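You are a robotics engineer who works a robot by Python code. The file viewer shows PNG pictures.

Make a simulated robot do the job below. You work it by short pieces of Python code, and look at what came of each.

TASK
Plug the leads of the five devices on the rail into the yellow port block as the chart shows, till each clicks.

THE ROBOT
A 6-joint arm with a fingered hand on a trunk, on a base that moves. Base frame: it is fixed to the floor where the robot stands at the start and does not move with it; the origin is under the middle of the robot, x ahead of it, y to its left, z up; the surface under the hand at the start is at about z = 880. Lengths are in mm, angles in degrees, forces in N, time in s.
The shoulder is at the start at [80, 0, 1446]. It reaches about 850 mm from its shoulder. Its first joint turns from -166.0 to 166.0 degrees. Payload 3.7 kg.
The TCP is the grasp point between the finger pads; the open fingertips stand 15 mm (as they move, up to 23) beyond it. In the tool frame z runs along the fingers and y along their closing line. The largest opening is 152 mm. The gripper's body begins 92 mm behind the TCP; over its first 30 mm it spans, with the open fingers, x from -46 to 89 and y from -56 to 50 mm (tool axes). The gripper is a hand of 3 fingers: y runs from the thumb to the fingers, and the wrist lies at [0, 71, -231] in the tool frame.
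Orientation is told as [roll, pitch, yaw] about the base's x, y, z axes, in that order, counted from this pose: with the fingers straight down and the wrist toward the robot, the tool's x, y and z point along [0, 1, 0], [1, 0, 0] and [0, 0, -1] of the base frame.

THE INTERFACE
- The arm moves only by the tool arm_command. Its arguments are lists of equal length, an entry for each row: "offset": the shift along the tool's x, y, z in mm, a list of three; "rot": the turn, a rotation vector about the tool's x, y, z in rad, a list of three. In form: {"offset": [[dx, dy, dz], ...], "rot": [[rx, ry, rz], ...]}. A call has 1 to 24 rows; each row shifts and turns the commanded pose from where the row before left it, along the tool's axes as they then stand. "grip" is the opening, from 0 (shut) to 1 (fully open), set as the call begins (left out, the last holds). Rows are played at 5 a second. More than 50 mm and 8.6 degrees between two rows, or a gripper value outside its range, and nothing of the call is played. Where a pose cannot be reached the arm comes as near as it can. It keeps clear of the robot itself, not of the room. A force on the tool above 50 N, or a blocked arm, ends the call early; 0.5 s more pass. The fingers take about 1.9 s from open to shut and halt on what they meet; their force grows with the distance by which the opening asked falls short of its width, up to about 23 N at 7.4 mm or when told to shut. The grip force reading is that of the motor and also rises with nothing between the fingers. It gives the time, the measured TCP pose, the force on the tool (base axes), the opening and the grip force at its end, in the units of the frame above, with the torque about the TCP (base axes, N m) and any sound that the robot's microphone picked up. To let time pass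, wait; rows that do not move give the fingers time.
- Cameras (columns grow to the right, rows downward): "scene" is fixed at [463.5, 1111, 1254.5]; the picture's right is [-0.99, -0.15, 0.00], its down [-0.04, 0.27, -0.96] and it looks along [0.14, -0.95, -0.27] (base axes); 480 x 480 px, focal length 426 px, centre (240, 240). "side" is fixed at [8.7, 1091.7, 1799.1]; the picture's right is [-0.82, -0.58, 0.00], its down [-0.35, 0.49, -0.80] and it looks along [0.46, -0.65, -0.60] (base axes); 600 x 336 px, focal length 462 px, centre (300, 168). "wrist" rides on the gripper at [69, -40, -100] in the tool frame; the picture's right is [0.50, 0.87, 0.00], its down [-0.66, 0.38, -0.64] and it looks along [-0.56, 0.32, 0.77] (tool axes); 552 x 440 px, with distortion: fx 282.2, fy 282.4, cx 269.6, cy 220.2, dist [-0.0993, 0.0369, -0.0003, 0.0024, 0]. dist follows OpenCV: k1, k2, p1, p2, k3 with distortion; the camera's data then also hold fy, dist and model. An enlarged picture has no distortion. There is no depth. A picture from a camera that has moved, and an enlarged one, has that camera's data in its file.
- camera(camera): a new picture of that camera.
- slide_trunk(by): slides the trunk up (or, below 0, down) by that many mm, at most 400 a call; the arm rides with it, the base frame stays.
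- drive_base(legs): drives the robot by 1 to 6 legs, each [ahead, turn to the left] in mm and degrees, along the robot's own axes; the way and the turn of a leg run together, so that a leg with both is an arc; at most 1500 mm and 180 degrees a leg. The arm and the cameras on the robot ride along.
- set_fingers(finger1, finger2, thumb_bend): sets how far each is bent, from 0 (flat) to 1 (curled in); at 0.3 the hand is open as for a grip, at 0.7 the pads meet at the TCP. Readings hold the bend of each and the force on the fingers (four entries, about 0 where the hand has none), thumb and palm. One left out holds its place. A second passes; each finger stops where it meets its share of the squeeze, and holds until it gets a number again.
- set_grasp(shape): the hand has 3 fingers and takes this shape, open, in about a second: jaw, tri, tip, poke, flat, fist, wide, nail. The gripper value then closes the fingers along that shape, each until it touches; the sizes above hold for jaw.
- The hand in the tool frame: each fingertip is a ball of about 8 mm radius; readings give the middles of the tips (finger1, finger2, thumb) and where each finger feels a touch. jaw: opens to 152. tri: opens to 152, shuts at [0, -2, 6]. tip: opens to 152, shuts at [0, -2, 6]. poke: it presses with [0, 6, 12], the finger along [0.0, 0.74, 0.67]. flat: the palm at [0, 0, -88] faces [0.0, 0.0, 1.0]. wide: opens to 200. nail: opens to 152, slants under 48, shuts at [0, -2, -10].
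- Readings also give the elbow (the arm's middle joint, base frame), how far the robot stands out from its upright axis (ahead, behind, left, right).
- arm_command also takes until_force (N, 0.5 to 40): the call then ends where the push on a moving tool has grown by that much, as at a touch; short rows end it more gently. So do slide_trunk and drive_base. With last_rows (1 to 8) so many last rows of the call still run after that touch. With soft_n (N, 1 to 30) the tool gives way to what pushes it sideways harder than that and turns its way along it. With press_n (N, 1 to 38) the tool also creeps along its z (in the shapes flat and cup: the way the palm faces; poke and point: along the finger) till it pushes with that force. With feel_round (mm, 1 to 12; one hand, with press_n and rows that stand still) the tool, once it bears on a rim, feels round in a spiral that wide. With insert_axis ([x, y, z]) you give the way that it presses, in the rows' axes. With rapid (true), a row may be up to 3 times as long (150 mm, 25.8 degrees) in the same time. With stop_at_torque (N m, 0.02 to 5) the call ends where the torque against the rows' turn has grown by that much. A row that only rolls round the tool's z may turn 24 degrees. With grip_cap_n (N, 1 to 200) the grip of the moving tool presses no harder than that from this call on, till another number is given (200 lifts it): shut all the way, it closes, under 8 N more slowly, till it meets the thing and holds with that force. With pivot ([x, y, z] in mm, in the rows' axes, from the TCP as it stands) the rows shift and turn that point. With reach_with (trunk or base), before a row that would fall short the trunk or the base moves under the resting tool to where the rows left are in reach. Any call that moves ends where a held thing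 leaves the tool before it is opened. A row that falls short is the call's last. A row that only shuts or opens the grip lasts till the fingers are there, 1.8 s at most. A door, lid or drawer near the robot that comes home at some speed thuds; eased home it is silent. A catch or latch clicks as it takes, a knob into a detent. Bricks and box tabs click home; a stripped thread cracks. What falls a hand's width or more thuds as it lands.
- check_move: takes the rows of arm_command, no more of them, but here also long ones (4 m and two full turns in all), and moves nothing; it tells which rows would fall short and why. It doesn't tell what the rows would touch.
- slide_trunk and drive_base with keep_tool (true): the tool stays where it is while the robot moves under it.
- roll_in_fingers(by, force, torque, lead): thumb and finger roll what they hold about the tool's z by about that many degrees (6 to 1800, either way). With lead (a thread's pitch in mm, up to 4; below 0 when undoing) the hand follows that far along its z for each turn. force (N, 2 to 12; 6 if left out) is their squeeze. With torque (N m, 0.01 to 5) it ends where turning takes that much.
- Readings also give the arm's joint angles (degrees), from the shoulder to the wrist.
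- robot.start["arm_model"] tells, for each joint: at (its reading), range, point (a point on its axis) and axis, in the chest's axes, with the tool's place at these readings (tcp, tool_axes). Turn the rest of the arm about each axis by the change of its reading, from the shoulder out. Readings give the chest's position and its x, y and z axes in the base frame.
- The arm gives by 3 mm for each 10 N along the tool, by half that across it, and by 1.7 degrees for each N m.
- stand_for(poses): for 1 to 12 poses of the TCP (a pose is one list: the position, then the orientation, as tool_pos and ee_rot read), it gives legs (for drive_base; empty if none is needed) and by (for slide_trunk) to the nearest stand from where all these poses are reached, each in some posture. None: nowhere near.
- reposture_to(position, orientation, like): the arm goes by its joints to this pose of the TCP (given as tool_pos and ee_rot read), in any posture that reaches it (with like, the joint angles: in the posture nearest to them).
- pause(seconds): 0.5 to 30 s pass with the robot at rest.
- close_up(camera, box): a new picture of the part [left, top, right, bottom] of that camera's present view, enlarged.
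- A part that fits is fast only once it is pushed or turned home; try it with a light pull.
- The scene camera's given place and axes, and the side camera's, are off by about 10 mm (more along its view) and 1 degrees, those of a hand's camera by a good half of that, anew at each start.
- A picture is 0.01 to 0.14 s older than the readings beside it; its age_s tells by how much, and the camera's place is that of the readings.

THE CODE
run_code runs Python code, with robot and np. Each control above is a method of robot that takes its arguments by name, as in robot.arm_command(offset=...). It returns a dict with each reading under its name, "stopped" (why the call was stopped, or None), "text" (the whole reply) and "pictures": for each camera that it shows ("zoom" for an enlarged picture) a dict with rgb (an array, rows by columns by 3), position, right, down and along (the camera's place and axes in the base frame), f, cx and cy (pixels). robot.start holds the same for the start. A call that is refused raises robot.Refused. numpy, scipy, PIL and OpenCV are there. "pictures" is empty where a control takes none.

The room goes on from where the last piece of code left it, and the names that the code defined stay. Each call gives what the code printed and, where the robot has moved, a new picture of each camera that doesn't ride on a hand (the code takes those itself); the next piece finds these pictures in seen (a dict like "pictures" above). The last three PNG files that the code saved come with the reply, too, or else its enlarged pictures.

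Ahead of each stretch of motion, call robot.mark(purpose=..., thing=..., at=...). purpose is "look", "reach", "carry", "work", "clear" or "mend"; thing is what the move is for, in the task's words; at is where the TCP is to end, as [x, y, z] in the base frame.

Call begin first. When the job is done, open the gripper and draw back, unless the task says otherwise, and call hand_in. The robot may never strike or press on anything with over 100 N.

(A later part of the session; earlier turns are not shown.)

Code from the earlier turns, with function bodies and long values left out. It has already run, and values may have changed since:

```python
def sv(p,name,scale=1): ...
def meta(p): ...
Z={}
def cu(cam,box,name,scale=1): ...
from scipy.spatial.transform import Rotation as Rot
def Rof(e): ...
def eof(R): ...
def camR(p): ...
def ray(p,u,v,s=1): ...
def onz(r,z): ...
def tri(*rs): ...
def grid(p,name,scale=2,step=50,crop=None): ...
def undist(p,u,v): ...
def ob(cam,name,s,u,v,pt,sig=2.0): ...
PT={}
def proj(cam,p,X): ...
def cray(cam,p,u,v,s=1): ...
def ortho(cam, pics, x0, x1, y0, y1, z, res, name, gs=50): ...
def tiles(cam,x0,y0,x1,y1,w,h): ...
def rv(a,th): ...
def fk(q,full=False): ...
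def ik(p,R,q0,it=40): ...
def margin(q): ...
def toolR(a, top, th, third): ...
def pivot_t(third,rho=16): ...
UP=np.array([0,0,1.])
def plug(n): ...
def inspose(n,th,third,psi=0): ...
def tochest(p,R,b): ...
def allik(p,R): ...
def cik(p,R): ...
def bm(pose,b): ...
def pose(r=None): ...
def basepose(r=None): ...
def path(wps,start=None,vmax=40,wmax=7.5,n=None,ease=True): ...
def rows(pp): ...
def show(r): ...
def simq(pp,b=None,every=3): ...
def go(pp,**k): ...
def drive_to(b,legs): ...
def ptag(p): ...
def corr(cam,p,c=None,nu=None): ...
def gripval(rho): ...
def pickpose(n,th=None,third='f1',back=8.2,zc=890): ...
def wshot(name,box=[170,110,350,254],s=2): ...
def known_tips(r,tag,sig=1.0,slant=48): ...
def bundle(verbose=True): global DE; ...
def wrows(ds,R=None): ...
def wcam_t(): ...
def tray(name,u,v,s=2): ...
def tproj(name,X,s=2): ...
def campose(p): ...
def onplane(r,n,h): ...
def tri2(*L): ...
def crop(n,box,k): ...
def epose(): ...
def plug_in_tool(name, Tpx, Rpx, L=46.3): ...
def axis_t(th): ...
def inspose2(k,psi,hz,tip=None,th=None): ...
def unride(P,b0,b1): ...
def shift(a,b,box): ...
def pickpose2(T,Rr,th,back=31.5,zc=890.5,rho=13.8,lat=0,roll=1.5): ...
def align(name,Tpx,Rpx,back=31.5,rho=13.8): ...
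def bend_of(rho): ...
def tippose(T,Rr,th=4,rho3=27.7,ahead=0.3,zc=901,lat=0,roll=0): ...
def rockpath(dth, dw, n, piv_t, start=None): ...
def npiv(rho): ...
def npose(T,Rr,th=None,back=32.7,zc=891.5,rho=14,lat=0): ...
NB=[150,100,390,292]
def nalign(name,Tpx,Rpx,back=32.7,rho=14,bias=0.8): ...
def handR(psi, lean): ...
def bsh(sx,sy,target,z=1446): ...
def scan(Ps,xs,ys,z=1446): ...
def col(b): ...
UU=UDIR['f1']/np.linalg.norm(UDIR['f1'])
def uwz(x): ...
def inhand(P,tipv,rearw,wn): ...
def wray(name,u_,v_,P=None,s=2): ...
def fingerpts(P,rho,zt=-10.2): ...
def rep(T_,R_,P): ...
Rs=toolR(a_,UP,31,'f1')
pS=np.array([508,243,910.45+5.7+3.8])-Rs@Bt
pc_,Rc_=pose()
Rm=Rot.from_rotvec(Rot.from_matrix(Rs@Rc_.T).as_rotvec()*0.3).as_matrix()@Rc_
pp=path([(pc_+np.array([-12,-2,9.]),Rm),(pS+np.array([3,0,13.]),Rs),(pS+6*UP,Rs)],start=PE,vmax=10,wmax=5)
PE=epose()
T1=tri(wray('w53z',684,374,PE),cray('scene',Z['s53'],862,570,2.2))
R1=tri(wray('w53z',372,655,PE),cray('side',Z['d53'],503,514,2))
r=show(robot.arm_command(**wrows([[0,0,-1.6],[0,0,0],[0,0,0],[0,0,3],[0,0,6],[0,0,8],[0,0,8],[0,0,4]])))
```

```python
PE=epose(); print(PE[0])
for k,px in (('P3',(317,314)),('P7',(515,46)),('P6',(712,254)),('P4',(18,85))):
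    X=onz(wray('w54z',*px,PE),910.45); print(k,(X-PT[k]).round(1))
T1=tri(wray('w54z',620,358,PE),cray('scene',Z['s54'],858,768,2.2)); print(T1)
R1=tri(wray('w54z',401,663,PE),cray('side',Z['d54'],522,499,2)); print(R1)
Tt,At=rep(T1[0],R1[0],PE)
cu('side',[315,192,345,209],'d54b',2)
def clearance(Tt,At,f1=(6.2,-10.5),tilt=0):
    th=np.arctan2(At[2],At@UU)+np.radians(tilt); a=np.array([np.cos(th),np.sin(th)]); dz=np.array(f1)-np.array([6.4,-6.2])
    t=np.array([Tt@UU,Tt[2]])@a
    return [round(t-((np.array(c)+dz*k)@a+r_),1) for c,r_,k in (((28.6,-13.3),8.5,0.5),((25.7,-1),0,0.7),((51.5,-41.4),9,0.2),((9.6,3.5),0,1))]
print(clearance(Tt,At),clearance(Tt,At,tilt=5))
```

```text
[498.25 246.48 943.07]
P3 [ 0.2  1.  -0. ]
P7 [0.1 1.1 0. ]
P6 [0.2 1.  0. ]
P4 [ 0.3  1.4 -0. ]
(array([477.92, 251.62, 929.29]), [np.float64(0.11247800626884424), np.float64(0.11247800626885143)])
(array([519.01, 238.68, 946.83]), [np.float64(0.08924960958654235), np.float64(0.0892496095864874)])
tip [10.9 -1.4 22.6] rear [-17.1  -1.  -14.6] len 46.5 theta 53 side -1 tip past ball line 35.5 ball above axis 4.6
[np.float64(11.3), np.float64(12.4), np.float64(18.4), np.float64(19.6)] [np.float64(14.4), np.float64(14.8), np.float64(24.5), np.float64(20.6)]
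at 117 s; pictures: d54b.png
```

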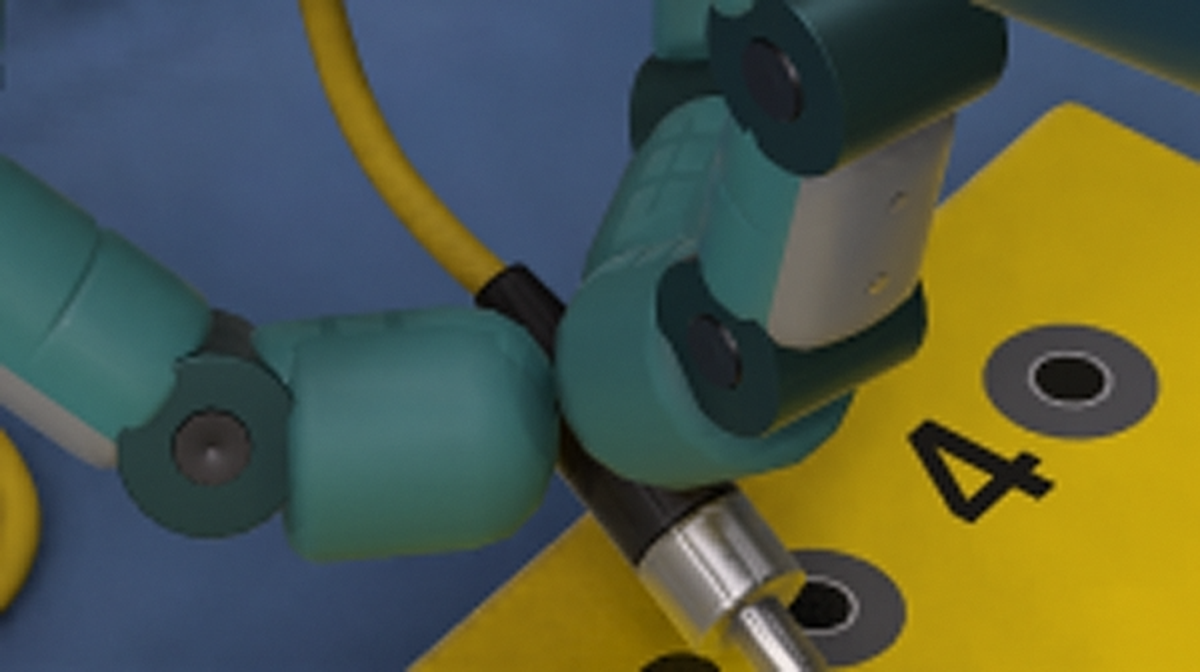

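```python
def vertR(At,psi):
    # tool orientation that makes the plug axis At point down, f1 toward heading 180+psi
    top=-np.array([np.cos(np.radians(psi)),np.sin(np.radians(psi)),0])
    tt=UU-(UU@At)*At; tt/=np.linalg.norm(tt)
    return np.array([-UP,top,np.cross(-UP,top)]).T@np.array([At,tt,np.cross(At,tt)])
def tippath(P,Tt,R1,tips,fr,**k):
    out=[]
    for t,f in zip(tips,fr):
        Rf=Rot.from_rotvec(Rot.from_matrix(R1@P[1].T).as_rotvec()*f).as_matrix()@P[1]; out.append((np.array(t)-Rf@Tt,Rf))
    return path(out,start=P,**k)
for psi in(-18,-10,-4):
    Ri=vertR(At,psi); print(psi,[bm((PT['P2']+h*UP-Ri@Tt,Ri),basepose()) for h in (7,-10)])
Ri=vertR(At,-12); HP=PT['P2']+np.array([0.2,0.7,0])
t0=PE[0]+PE[1]@Tt
pp=tippath(PE,Tt,Ri,[(t0+HP)/2+np.array([0,0,8]),HP+14*UP,HP+7*UP],[0.45,0.92,1],vmax=8,wmax=6)
mg=simq(pp); print(len(pp),mg)
```

```text
-18 [(np.float64(30.420332714057693), array([ 62.8 , -34.12, 116.58, -65.97, -69.33, -55.76])), (np.float64(32.720974706865015), array([ 62.8 , -33.28, 112.42, -67.16, -68.01, -52.48]))]
-10 [(np.float64(29.052566217913558), array([ 75.71, -36.95, 117.52, -64.99, -49.71, -63.7 ])), (np.float64(29.98279165663252), array([ 75.71, -36.02, 113.34, -67.57, -48.41, -59.77]))]
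-4 [(np.float64(27.892644587820236), array([ 89.9 , -38.11, 117.85, -58.21, -31.72, -77.06])), (np.float64(28.862904792255883), array([ 89.9 , -37.14, 113.67, -62.88, -30.14, -71.62]))]
    0 [498.25 246.48 943.07] 6 [  90    8   93  -35 -109 -133]
    3 [498.23 249.82 946.97] 10 [  89    1  106  -35 -105 -129]
    6 [498.14 254.38 950.21] 21 [  87  -10  118  -35  -94 -121]
    9 [497.52 259.37 950.3 ] 23 [  83  -21  124  -38  -79 -108]
    12 [495.35 264.13 949.76] 24 [ 77 -31 123 -50 -63 -85]
    15 [491.99 265.69 942.03] 30 [ 71 -36 117 -66 -56 -61]
16 5.702720513823877
at 117 s; pictures: none, as the robot has not moved
```

```python
robot.mark(purpose='carry',thing="beacon's plug",at=pp[-1][0].round(0).tolist())
r=go(pp); PC=pp[-1]
wshot('w55z',NB)
cu('scene',[275,255,320,300],'s55',2.2)
cu('side',[305,195,355,223],'d55',2)
```

```text
t 120.5 pos [491.7, 265.6, 941.5] rot [-33.3, 16.6, 103.2] F [-0.5, 0.2, -0.2] T [0.02, -0.01, 0.03] stopped: None
  open 6.1 bend [0.77, 0.72, 0.6] ff [3.0, 6.3, 0.0, 0.0, 6.8, 0.0] tips [[3.8, 2.5, -12.9], [-13.4, 7.4, -9.2], [0.0, -14.4, -9.1]] q [72.2, -36.4, 0.0, 117.2, -65.3, -54.7, -61.4] base [247.1, 270.7, 78.3] 1476.8
  >> touch: [[-2.3, -0.8, -5.8], [-10.6, 1.5, -1.9], [-4.1, -9.1, -2.5]]
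  >> joints allow a turn about the tool's z of: [310.0, -30.0]
at 121 s; pictures: scene, side, w55z.png, s55.png, d55.png
```

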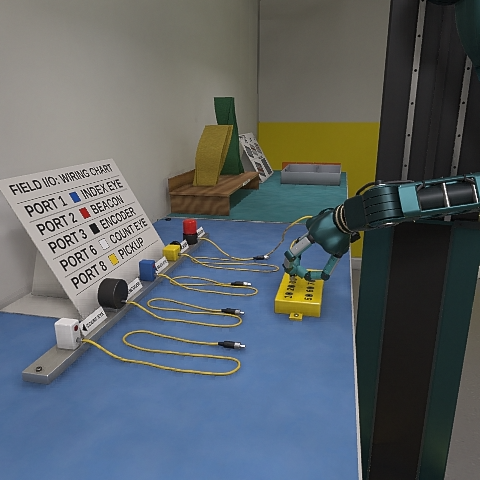

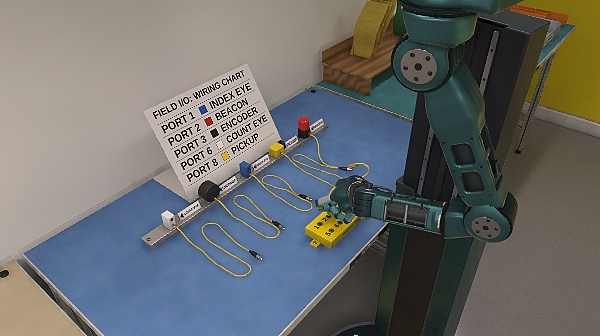

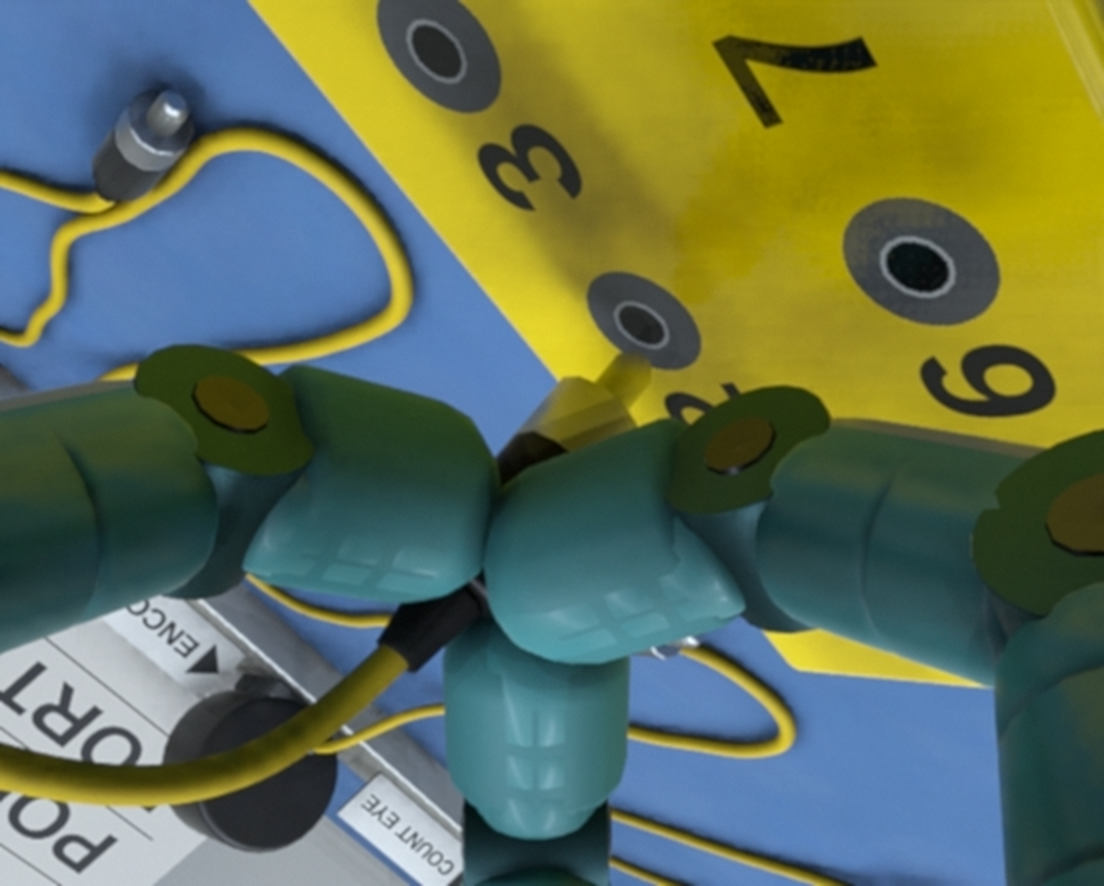

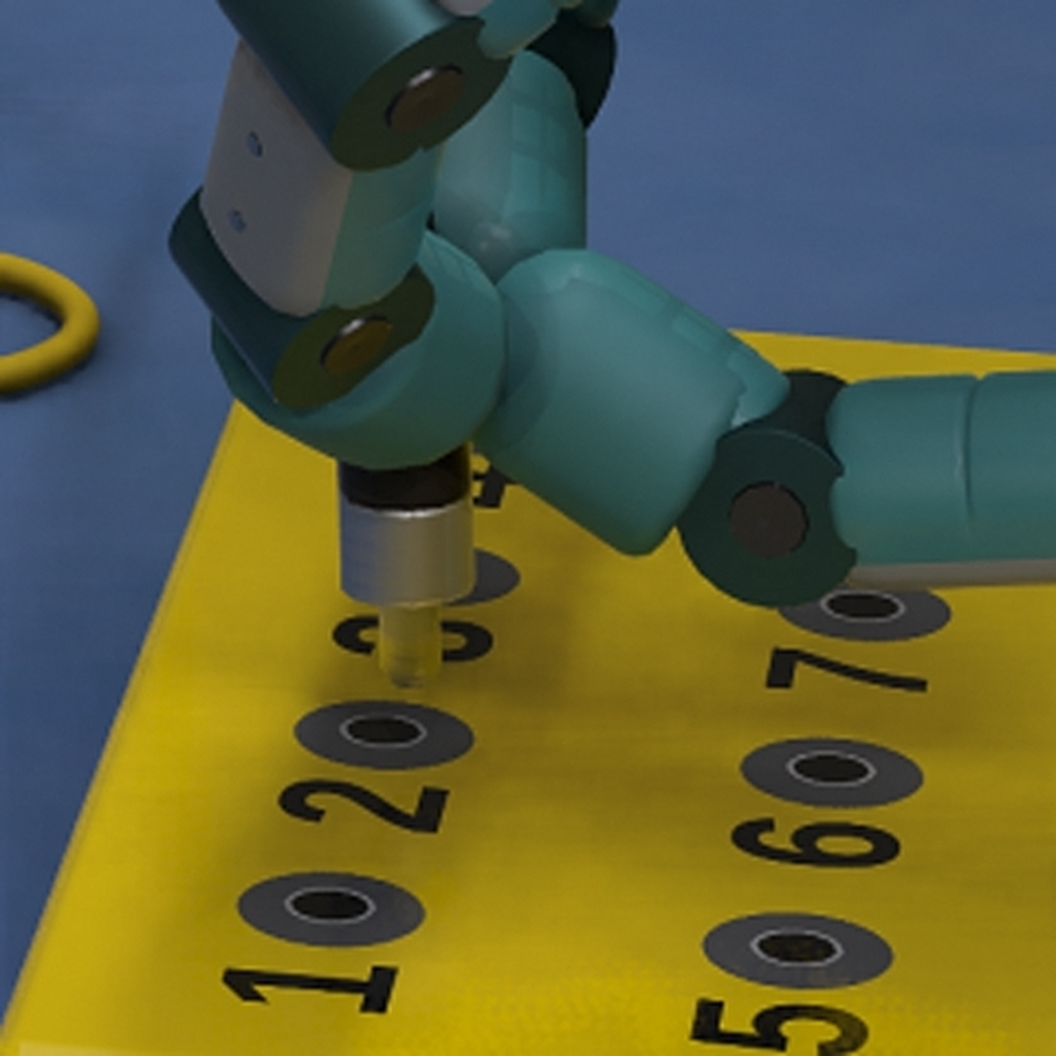

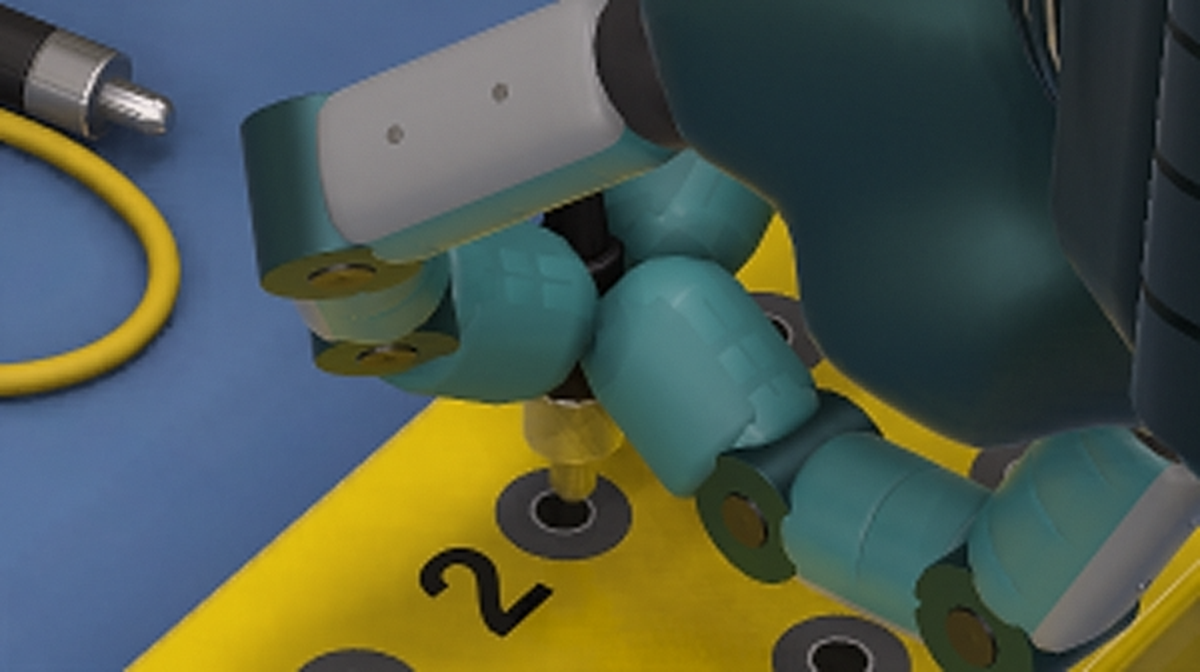

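```python
cu('scene',[282,270,302,290],'s55b',2.2)
cu('side',[319,209,339,220],'d55b',2)
wshot('w55b',[255,150,335,214],2)
```

```text
at 121 s; pictures: s55b.png, d55b.png, w55b.png
```

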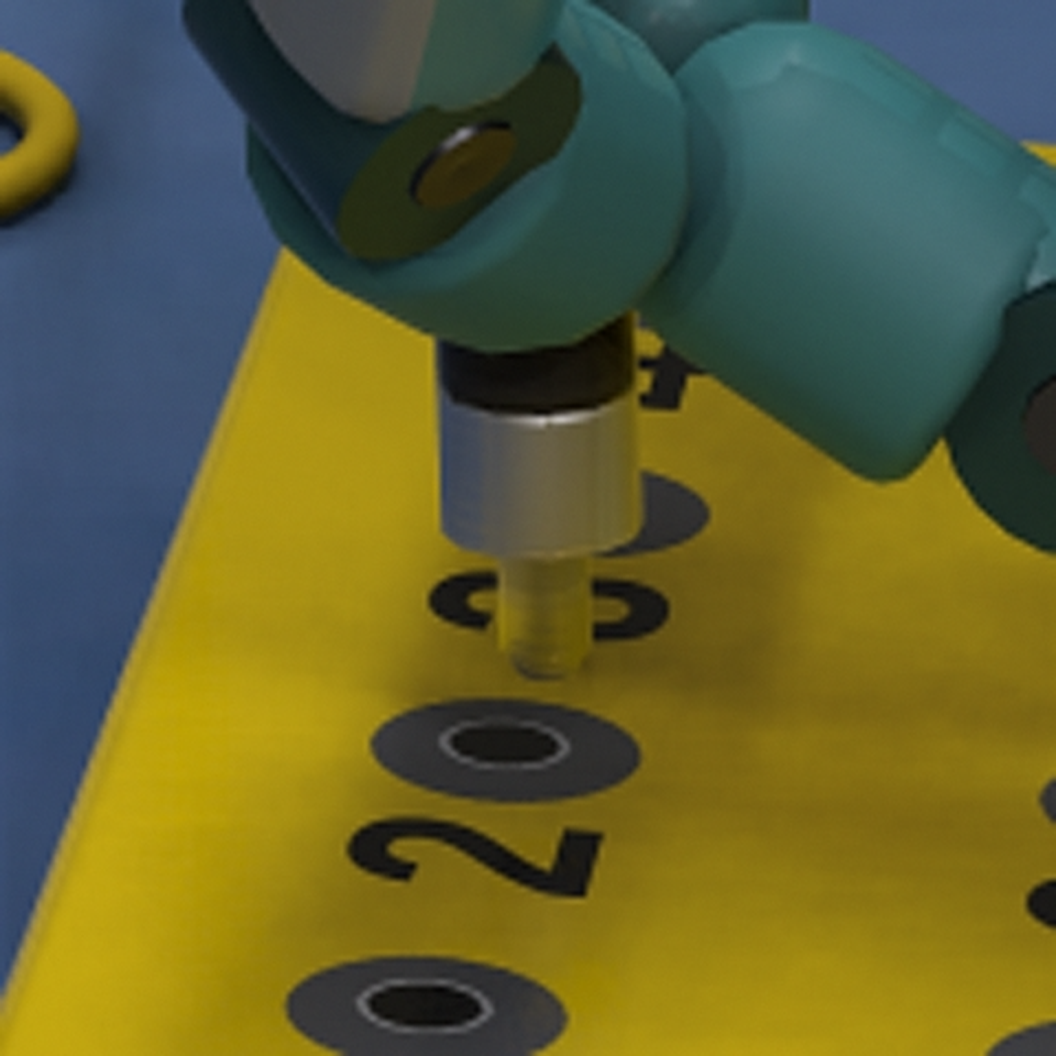

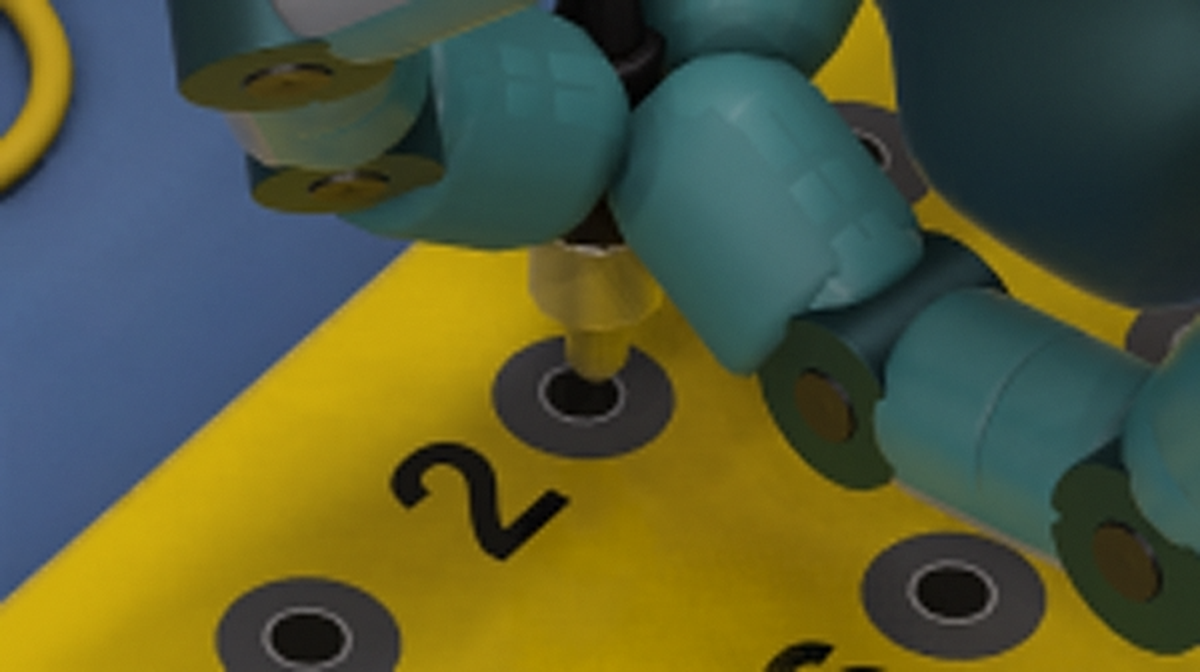

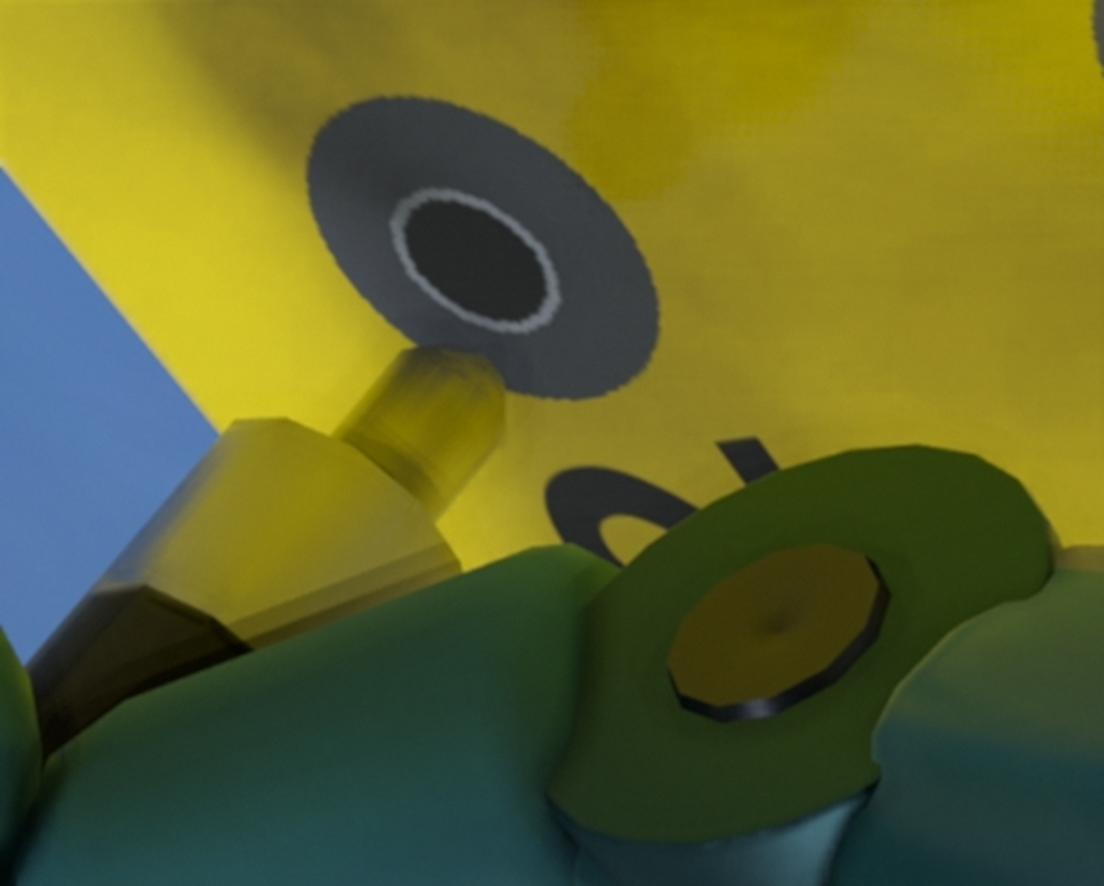

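```python
def relray(ray_t,ray_h,H):
    # shift the camera so that the hole's ray passes through H
    o,d=ray_h; off=(H-o)-((H-o)@d)*d; return ray_t[0]+off,ray_t[1]
def tiprel(H,L,PE):
    rs=[]
    for cam,n,t,h in L:
        f=(lambda x:wray(n,*x,PE)) if cam=='wrist' else (lambda x:cray(cam,Z[n],*x,2.2 if cam=='scene' else 2))
        rs.append(relray(f(t),f(h),H))
    X,res=tri(*rs); print('tip-hole',(X-H).round(2),'res',np.round(res,2)); return X-H
PE=epose(); print(PE[0],PC[0])
e_=tiprel(PT['P2'],[('scene','s55b',(547,671),(505,745)),('side','d55b',(598,371),(582,395)),('wrist','w55b',(460,377),(475,260))],PE)
# sleeve / body joint for the lean
e2_=tiprel(PT['P2'],[('scene','s55b',(537,382),(505,745)),('wrist','w55b',(150,680),(475,260))],PE)
e3_=tiprel(PT['P2'],[('scene','s55b',(537,382),(505,745)),('side','d55b',(590,208),(582,395))],PE)
```

```text
[491.52 265.06 942.62] [491.99 265.69 942.03]
tip-hole [-2.31  1.53  5.58] res [0.1  0.23 0.33]
tip-hole [-0.78 -0.89 23.59] res [0.75 0.75]
tip-hole [-1.19  2.25 24.23] res [0.14 0.14]
at 121 s; pictures: none, as the robot has not moved
```

```python
def about(P,c,rvec,d):
    Q=Rot.from_rotvec(np.radians(rvec)).as_matrix(); return (c+Q@(P[0]-c)+np.array(d,float),Q@P[1])
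tipW=PT['P2']+e_
tg=about(PC,tipW,[0,-3,0],[2.3,-1.5,-4.0])
pp=path([tg],start=PC,n=4)
robot.mark(purpose='carry',thing="beacon's plug",at=tg[0].round(0).tolist())
r=go(pp); PC=pp[-1]
cu('scene',[282,272,302,292],'s56b',2.2)
cu('side',[319,209,339,220],'d56b',2)
wshot('w56b',[255,150,335,214],2)
```

```text
t 121.8 pos [491.5, 264.2, 937.3] rot [-36.5, 17.6, 102.3] F [-0.3, -0.7, -0.5] T [0.02, 0.02, -0.02] stopped: None
  open 5.7 bend [0.78, 0.72, 0.6] ff [2.3, 7.2, 0.0, 0.0, 8.0, 0.1] tips [[2.1, 0.5, -13.3], [-13.4, 7.4, -9.2], [0.0, -14.4, -9.1]] q [72.6, -37.0, 0.0, 114.4, -70.3, -51.9, -53.9] base [247.1, 270.7, 78.3] 1476.8
  >> touch: [[-2.2, -2.9, -7.4], [-11.3, 1.1, -2.0], [-3.4, -8.0, -2.1]]
  >> joints allow a turn about the tool's z of: [200.0, -30.0]
at 122 s; pictures: scene, side, s56b.png, d56b.png, w56b.png
```

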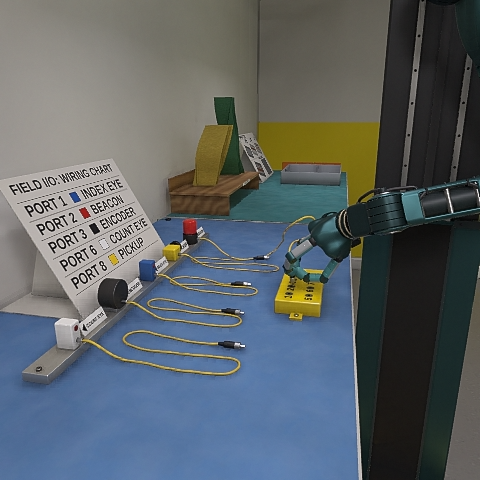

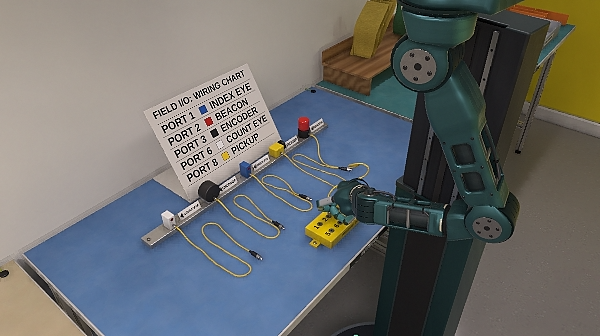

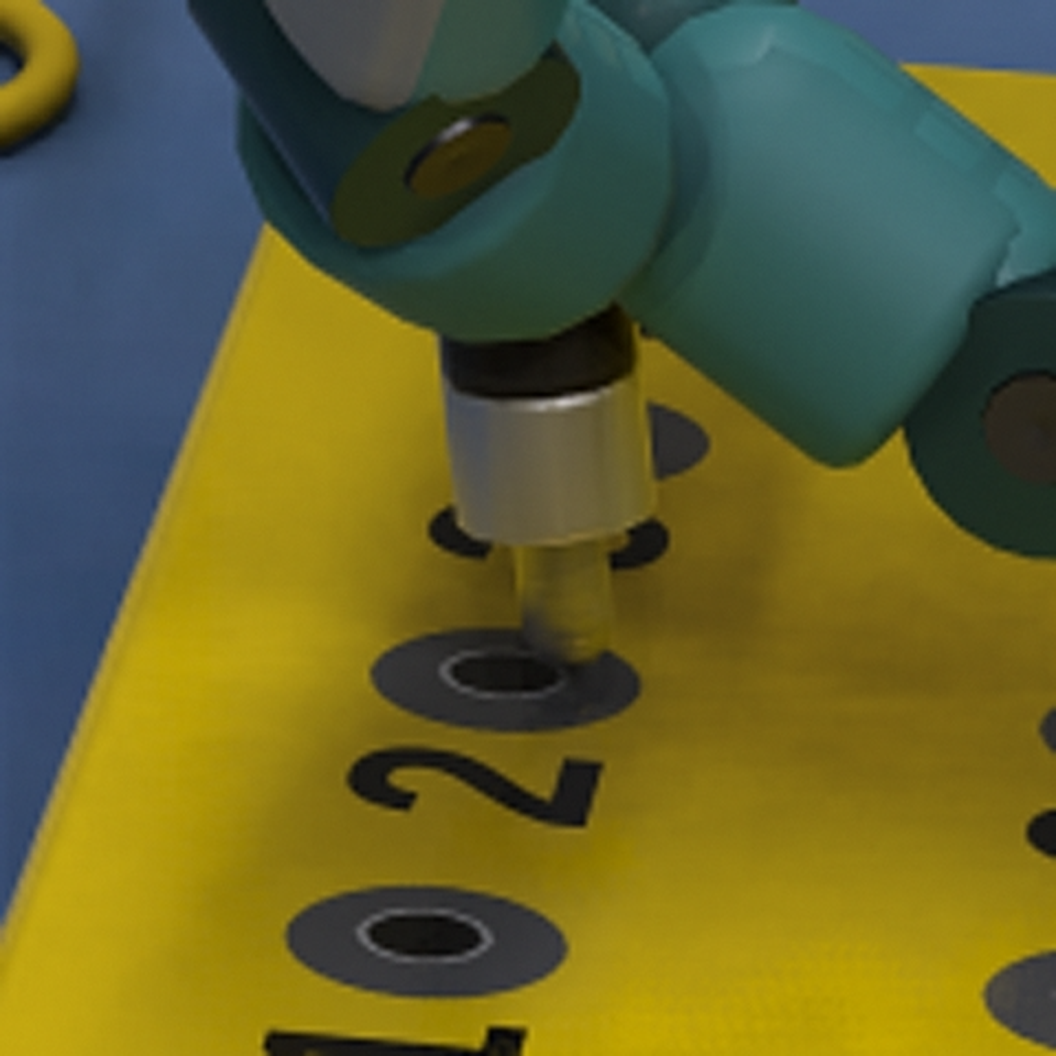

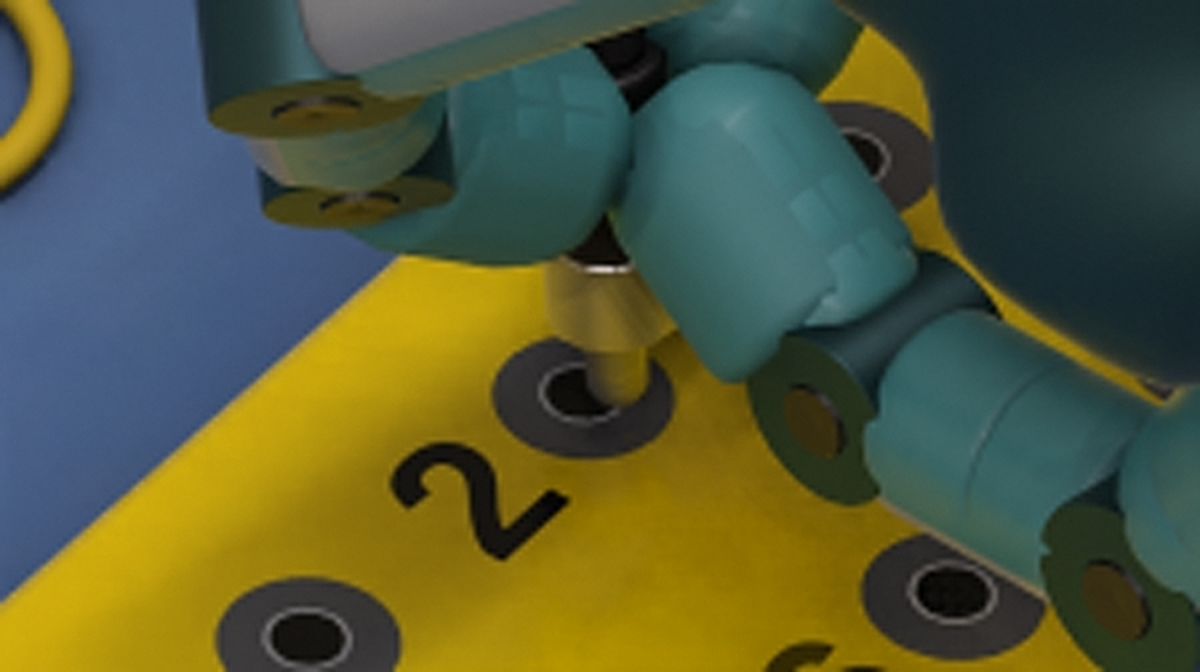

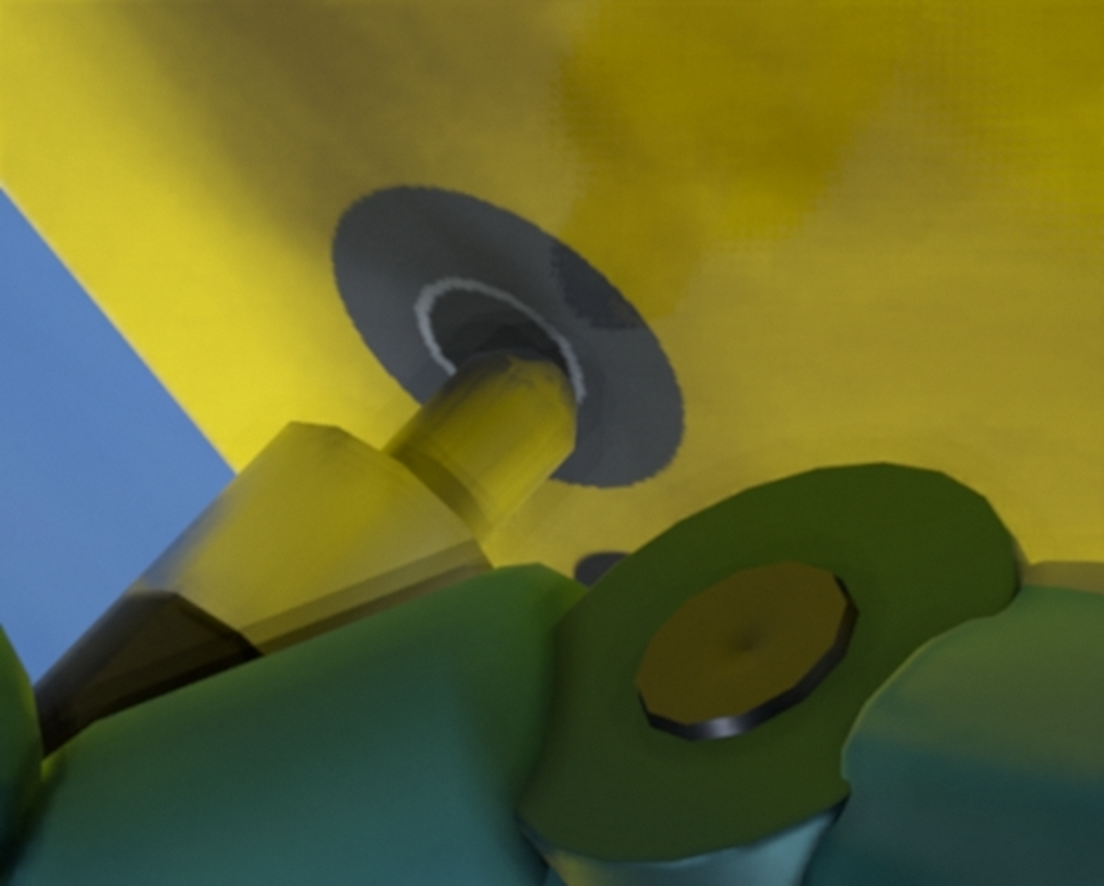

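```python
PE=epose(); print(PE[0],PC[0])
e_=tiprel(PT['P2'],[('scene','s56b',(571,655),(505,676)),('side','d56b',(621,396),(582,395)),('wrist','w56b',(530,382),(500,347))],PE)
e3_=tiprel(PT['P2'],[('scene','s56b',(540,368),(505,676)),('side','d56b',(603,232),(582,395))],PE)
d_=np.array([-e_[0],-e_[1],0.9-e_[2]])
r=show(robot.arm_command(**wrows([d_*0.5,d_*0.5,[0,0,0]]))); PC=(PC[0]+d_,PC[1])
cu('scene',[282,272,302,292],'s57b',2.2)
cu('side',[319,209,339,220],'d57b',2)
wshot('w57b',[255,150,335,214],2)
```

```text
[492.11 263.36 938.07] [492.93 264.19 937.89]
tip-hole [-3.84  0.24  2.09] res [0.38 0.22 0.38]
tip-hole [-1.39  0.13 19.95] res [0.15 0.15]
t 122.7 pos [495.7, 264.1, 935.6] rot [-36.3, 17.7, 102.3] F [0.3, -0.2, 0.3] T [0.01, -0.01, -0.02] stopped: None
  open 5.6 bend [0.78, 0.72, 0.6] ff [2.6, 7.0, 0.0, 0.1, 7.8, 0.1] tips [[2.1, 0.5, -13.3], [-13.4, 7.4, -9.2], [0.0, -14.4, -9.1]] q [72.9, -36.3, 0.0, 113.8, -70.2, -51.7, -54.3] base [247.1, 270.7, 78.3] 1476.8
  >> touch: [[-2.4, -3.3, -6.4], [-10.5, 0.7, -2.1], [-3.5, -9.0, -3.2]]
  >> joints allow a turn about the tool's z of: [310.0, -30.0]
at 123 s; pictures: scene, side, s57b.png, d57b.png, w57b.png
```

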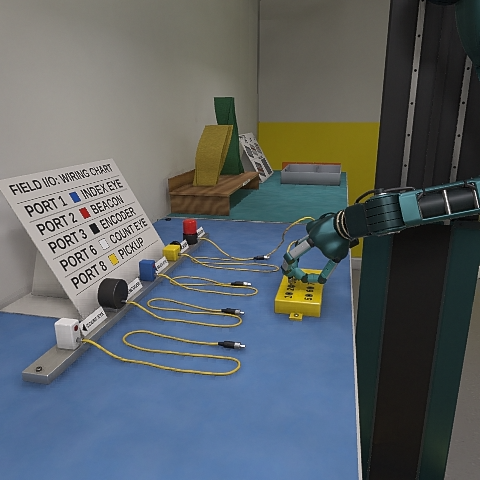

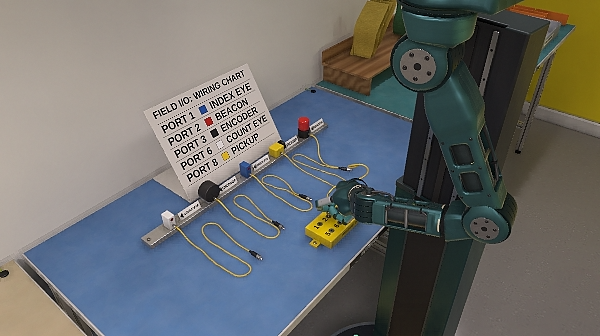

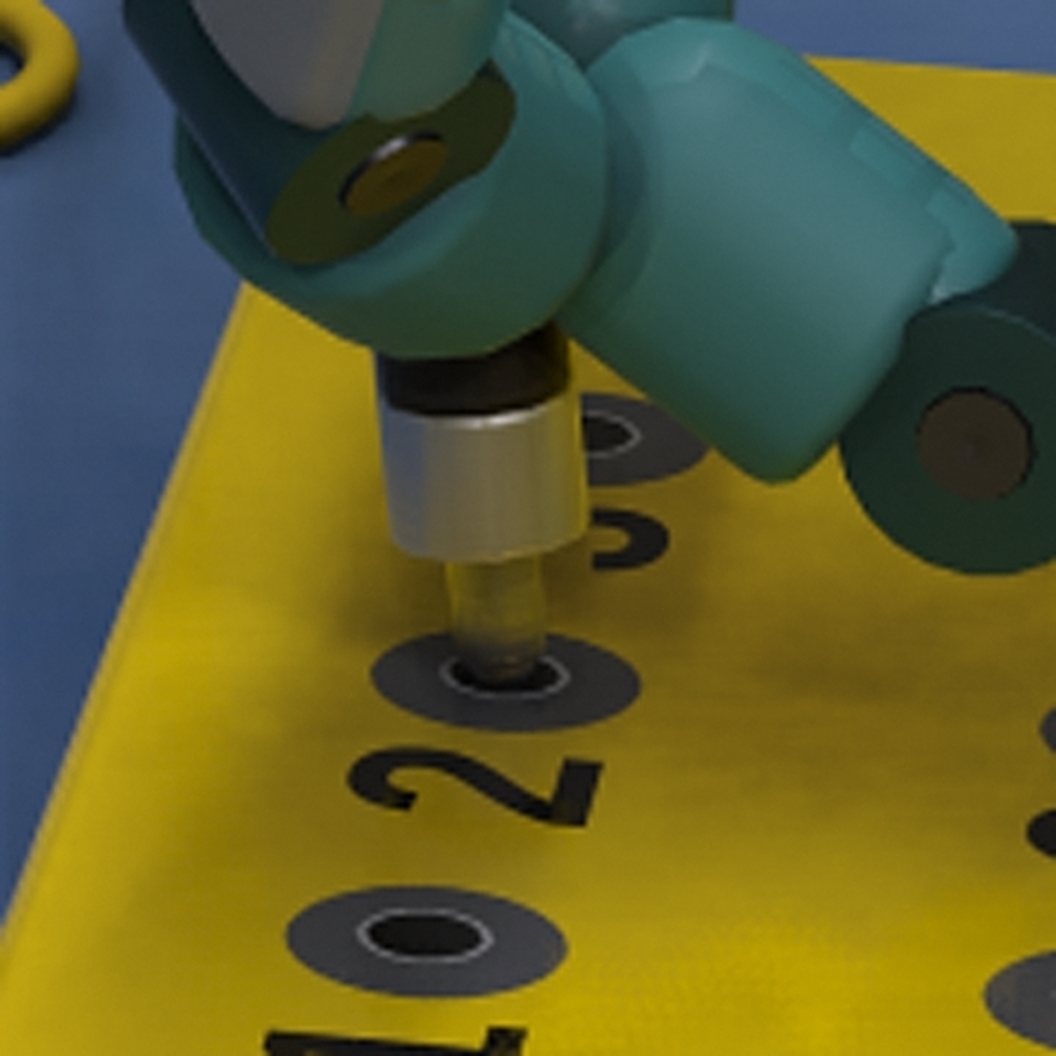

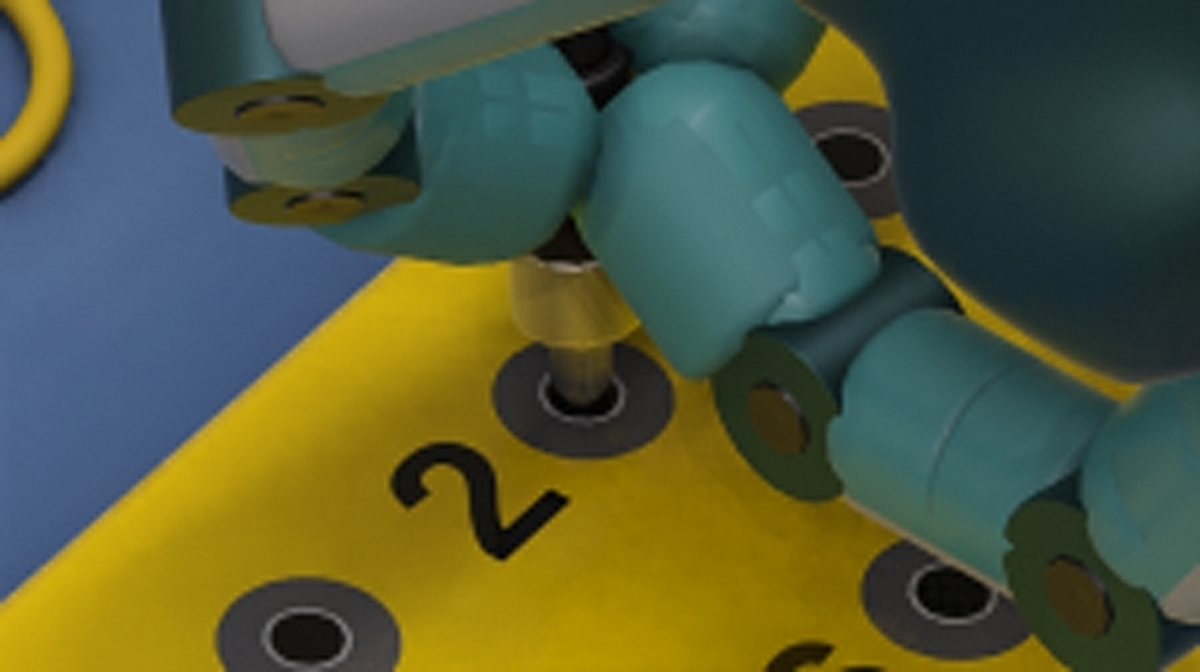

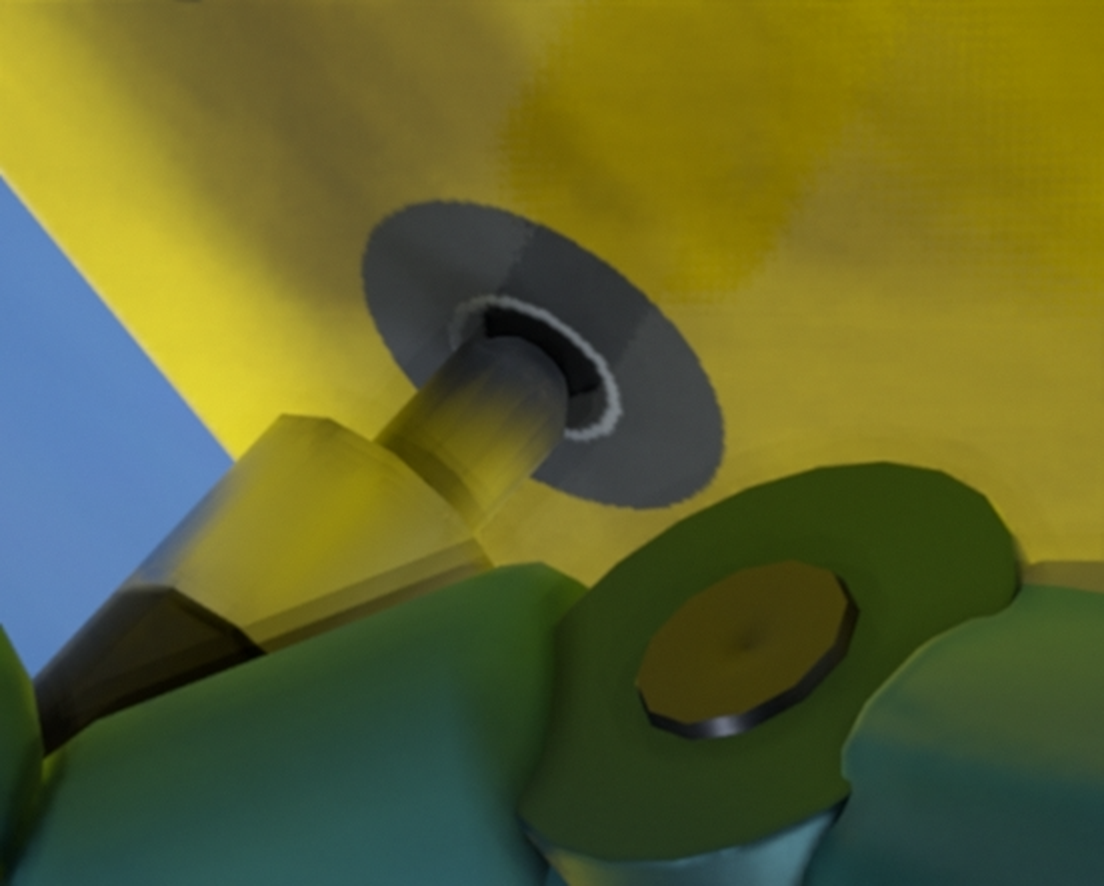

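```python
robot.mark(purpose='work',thing="beacon's plug",at=[492,264,926])
ds=[[-0.1,0,-1.5],[-0.3,0,-1.5],[-0.7,0,-1.2],[-1,0,-1.0],[-1,0,-1.0],[-0.6,0,-1.2],[0,0,-1.2],[0,0,0],[0,0,0]]
r=show(robot.arm_command(**wrows(ds),until_force=5))
cu('scene',[282,272,302,292],'s58b',2.2)
cu('side',[319,209,339,220],'d58b',2)
wshot('w58z',NB)
```

```text
t 124.5 pos [493.6, 262.4, 933.3] rot [-36.7, 17.7, 102.2] F [-0.1, 0.2, -0.7] T [0.01, -0.03, -0.01] stopped: stopped in row 6: the force on the tool changed by as much as was asked; the commanded pose now lies on the row's line, as far along as the tool got
  open 4.6 bend [0.78, 0.72, 0.6] ff [5.4, 10.3, 0.0, 0.0, 10.3, 0.0] tips [[2.1, 0.5, -13.3], [-13.4, 7.4, -9.2], [0.0, -14.4, -9.1]] q [72.8, -36.4, 0.0, 112.8, -71.2, -51.4, -52.6] base [247.1, 270.7, 78.3] 1476.7
  >> touch: [[-3.0, -3.8, -6.6], [-10.5, 0.7, -2.3], [-4.6, -9.0, -3.5]]
  >> joints allow a turn about the tool's z of: [310.0, -30.0]
  >> stopped in row 6: the force on the tool changed by as much as was asked; the commanded pose now lies on the row's line, as far along as the tool got
at 124 s; pictures: scene, side, s58b.png, d58b.png, w58z.png
```

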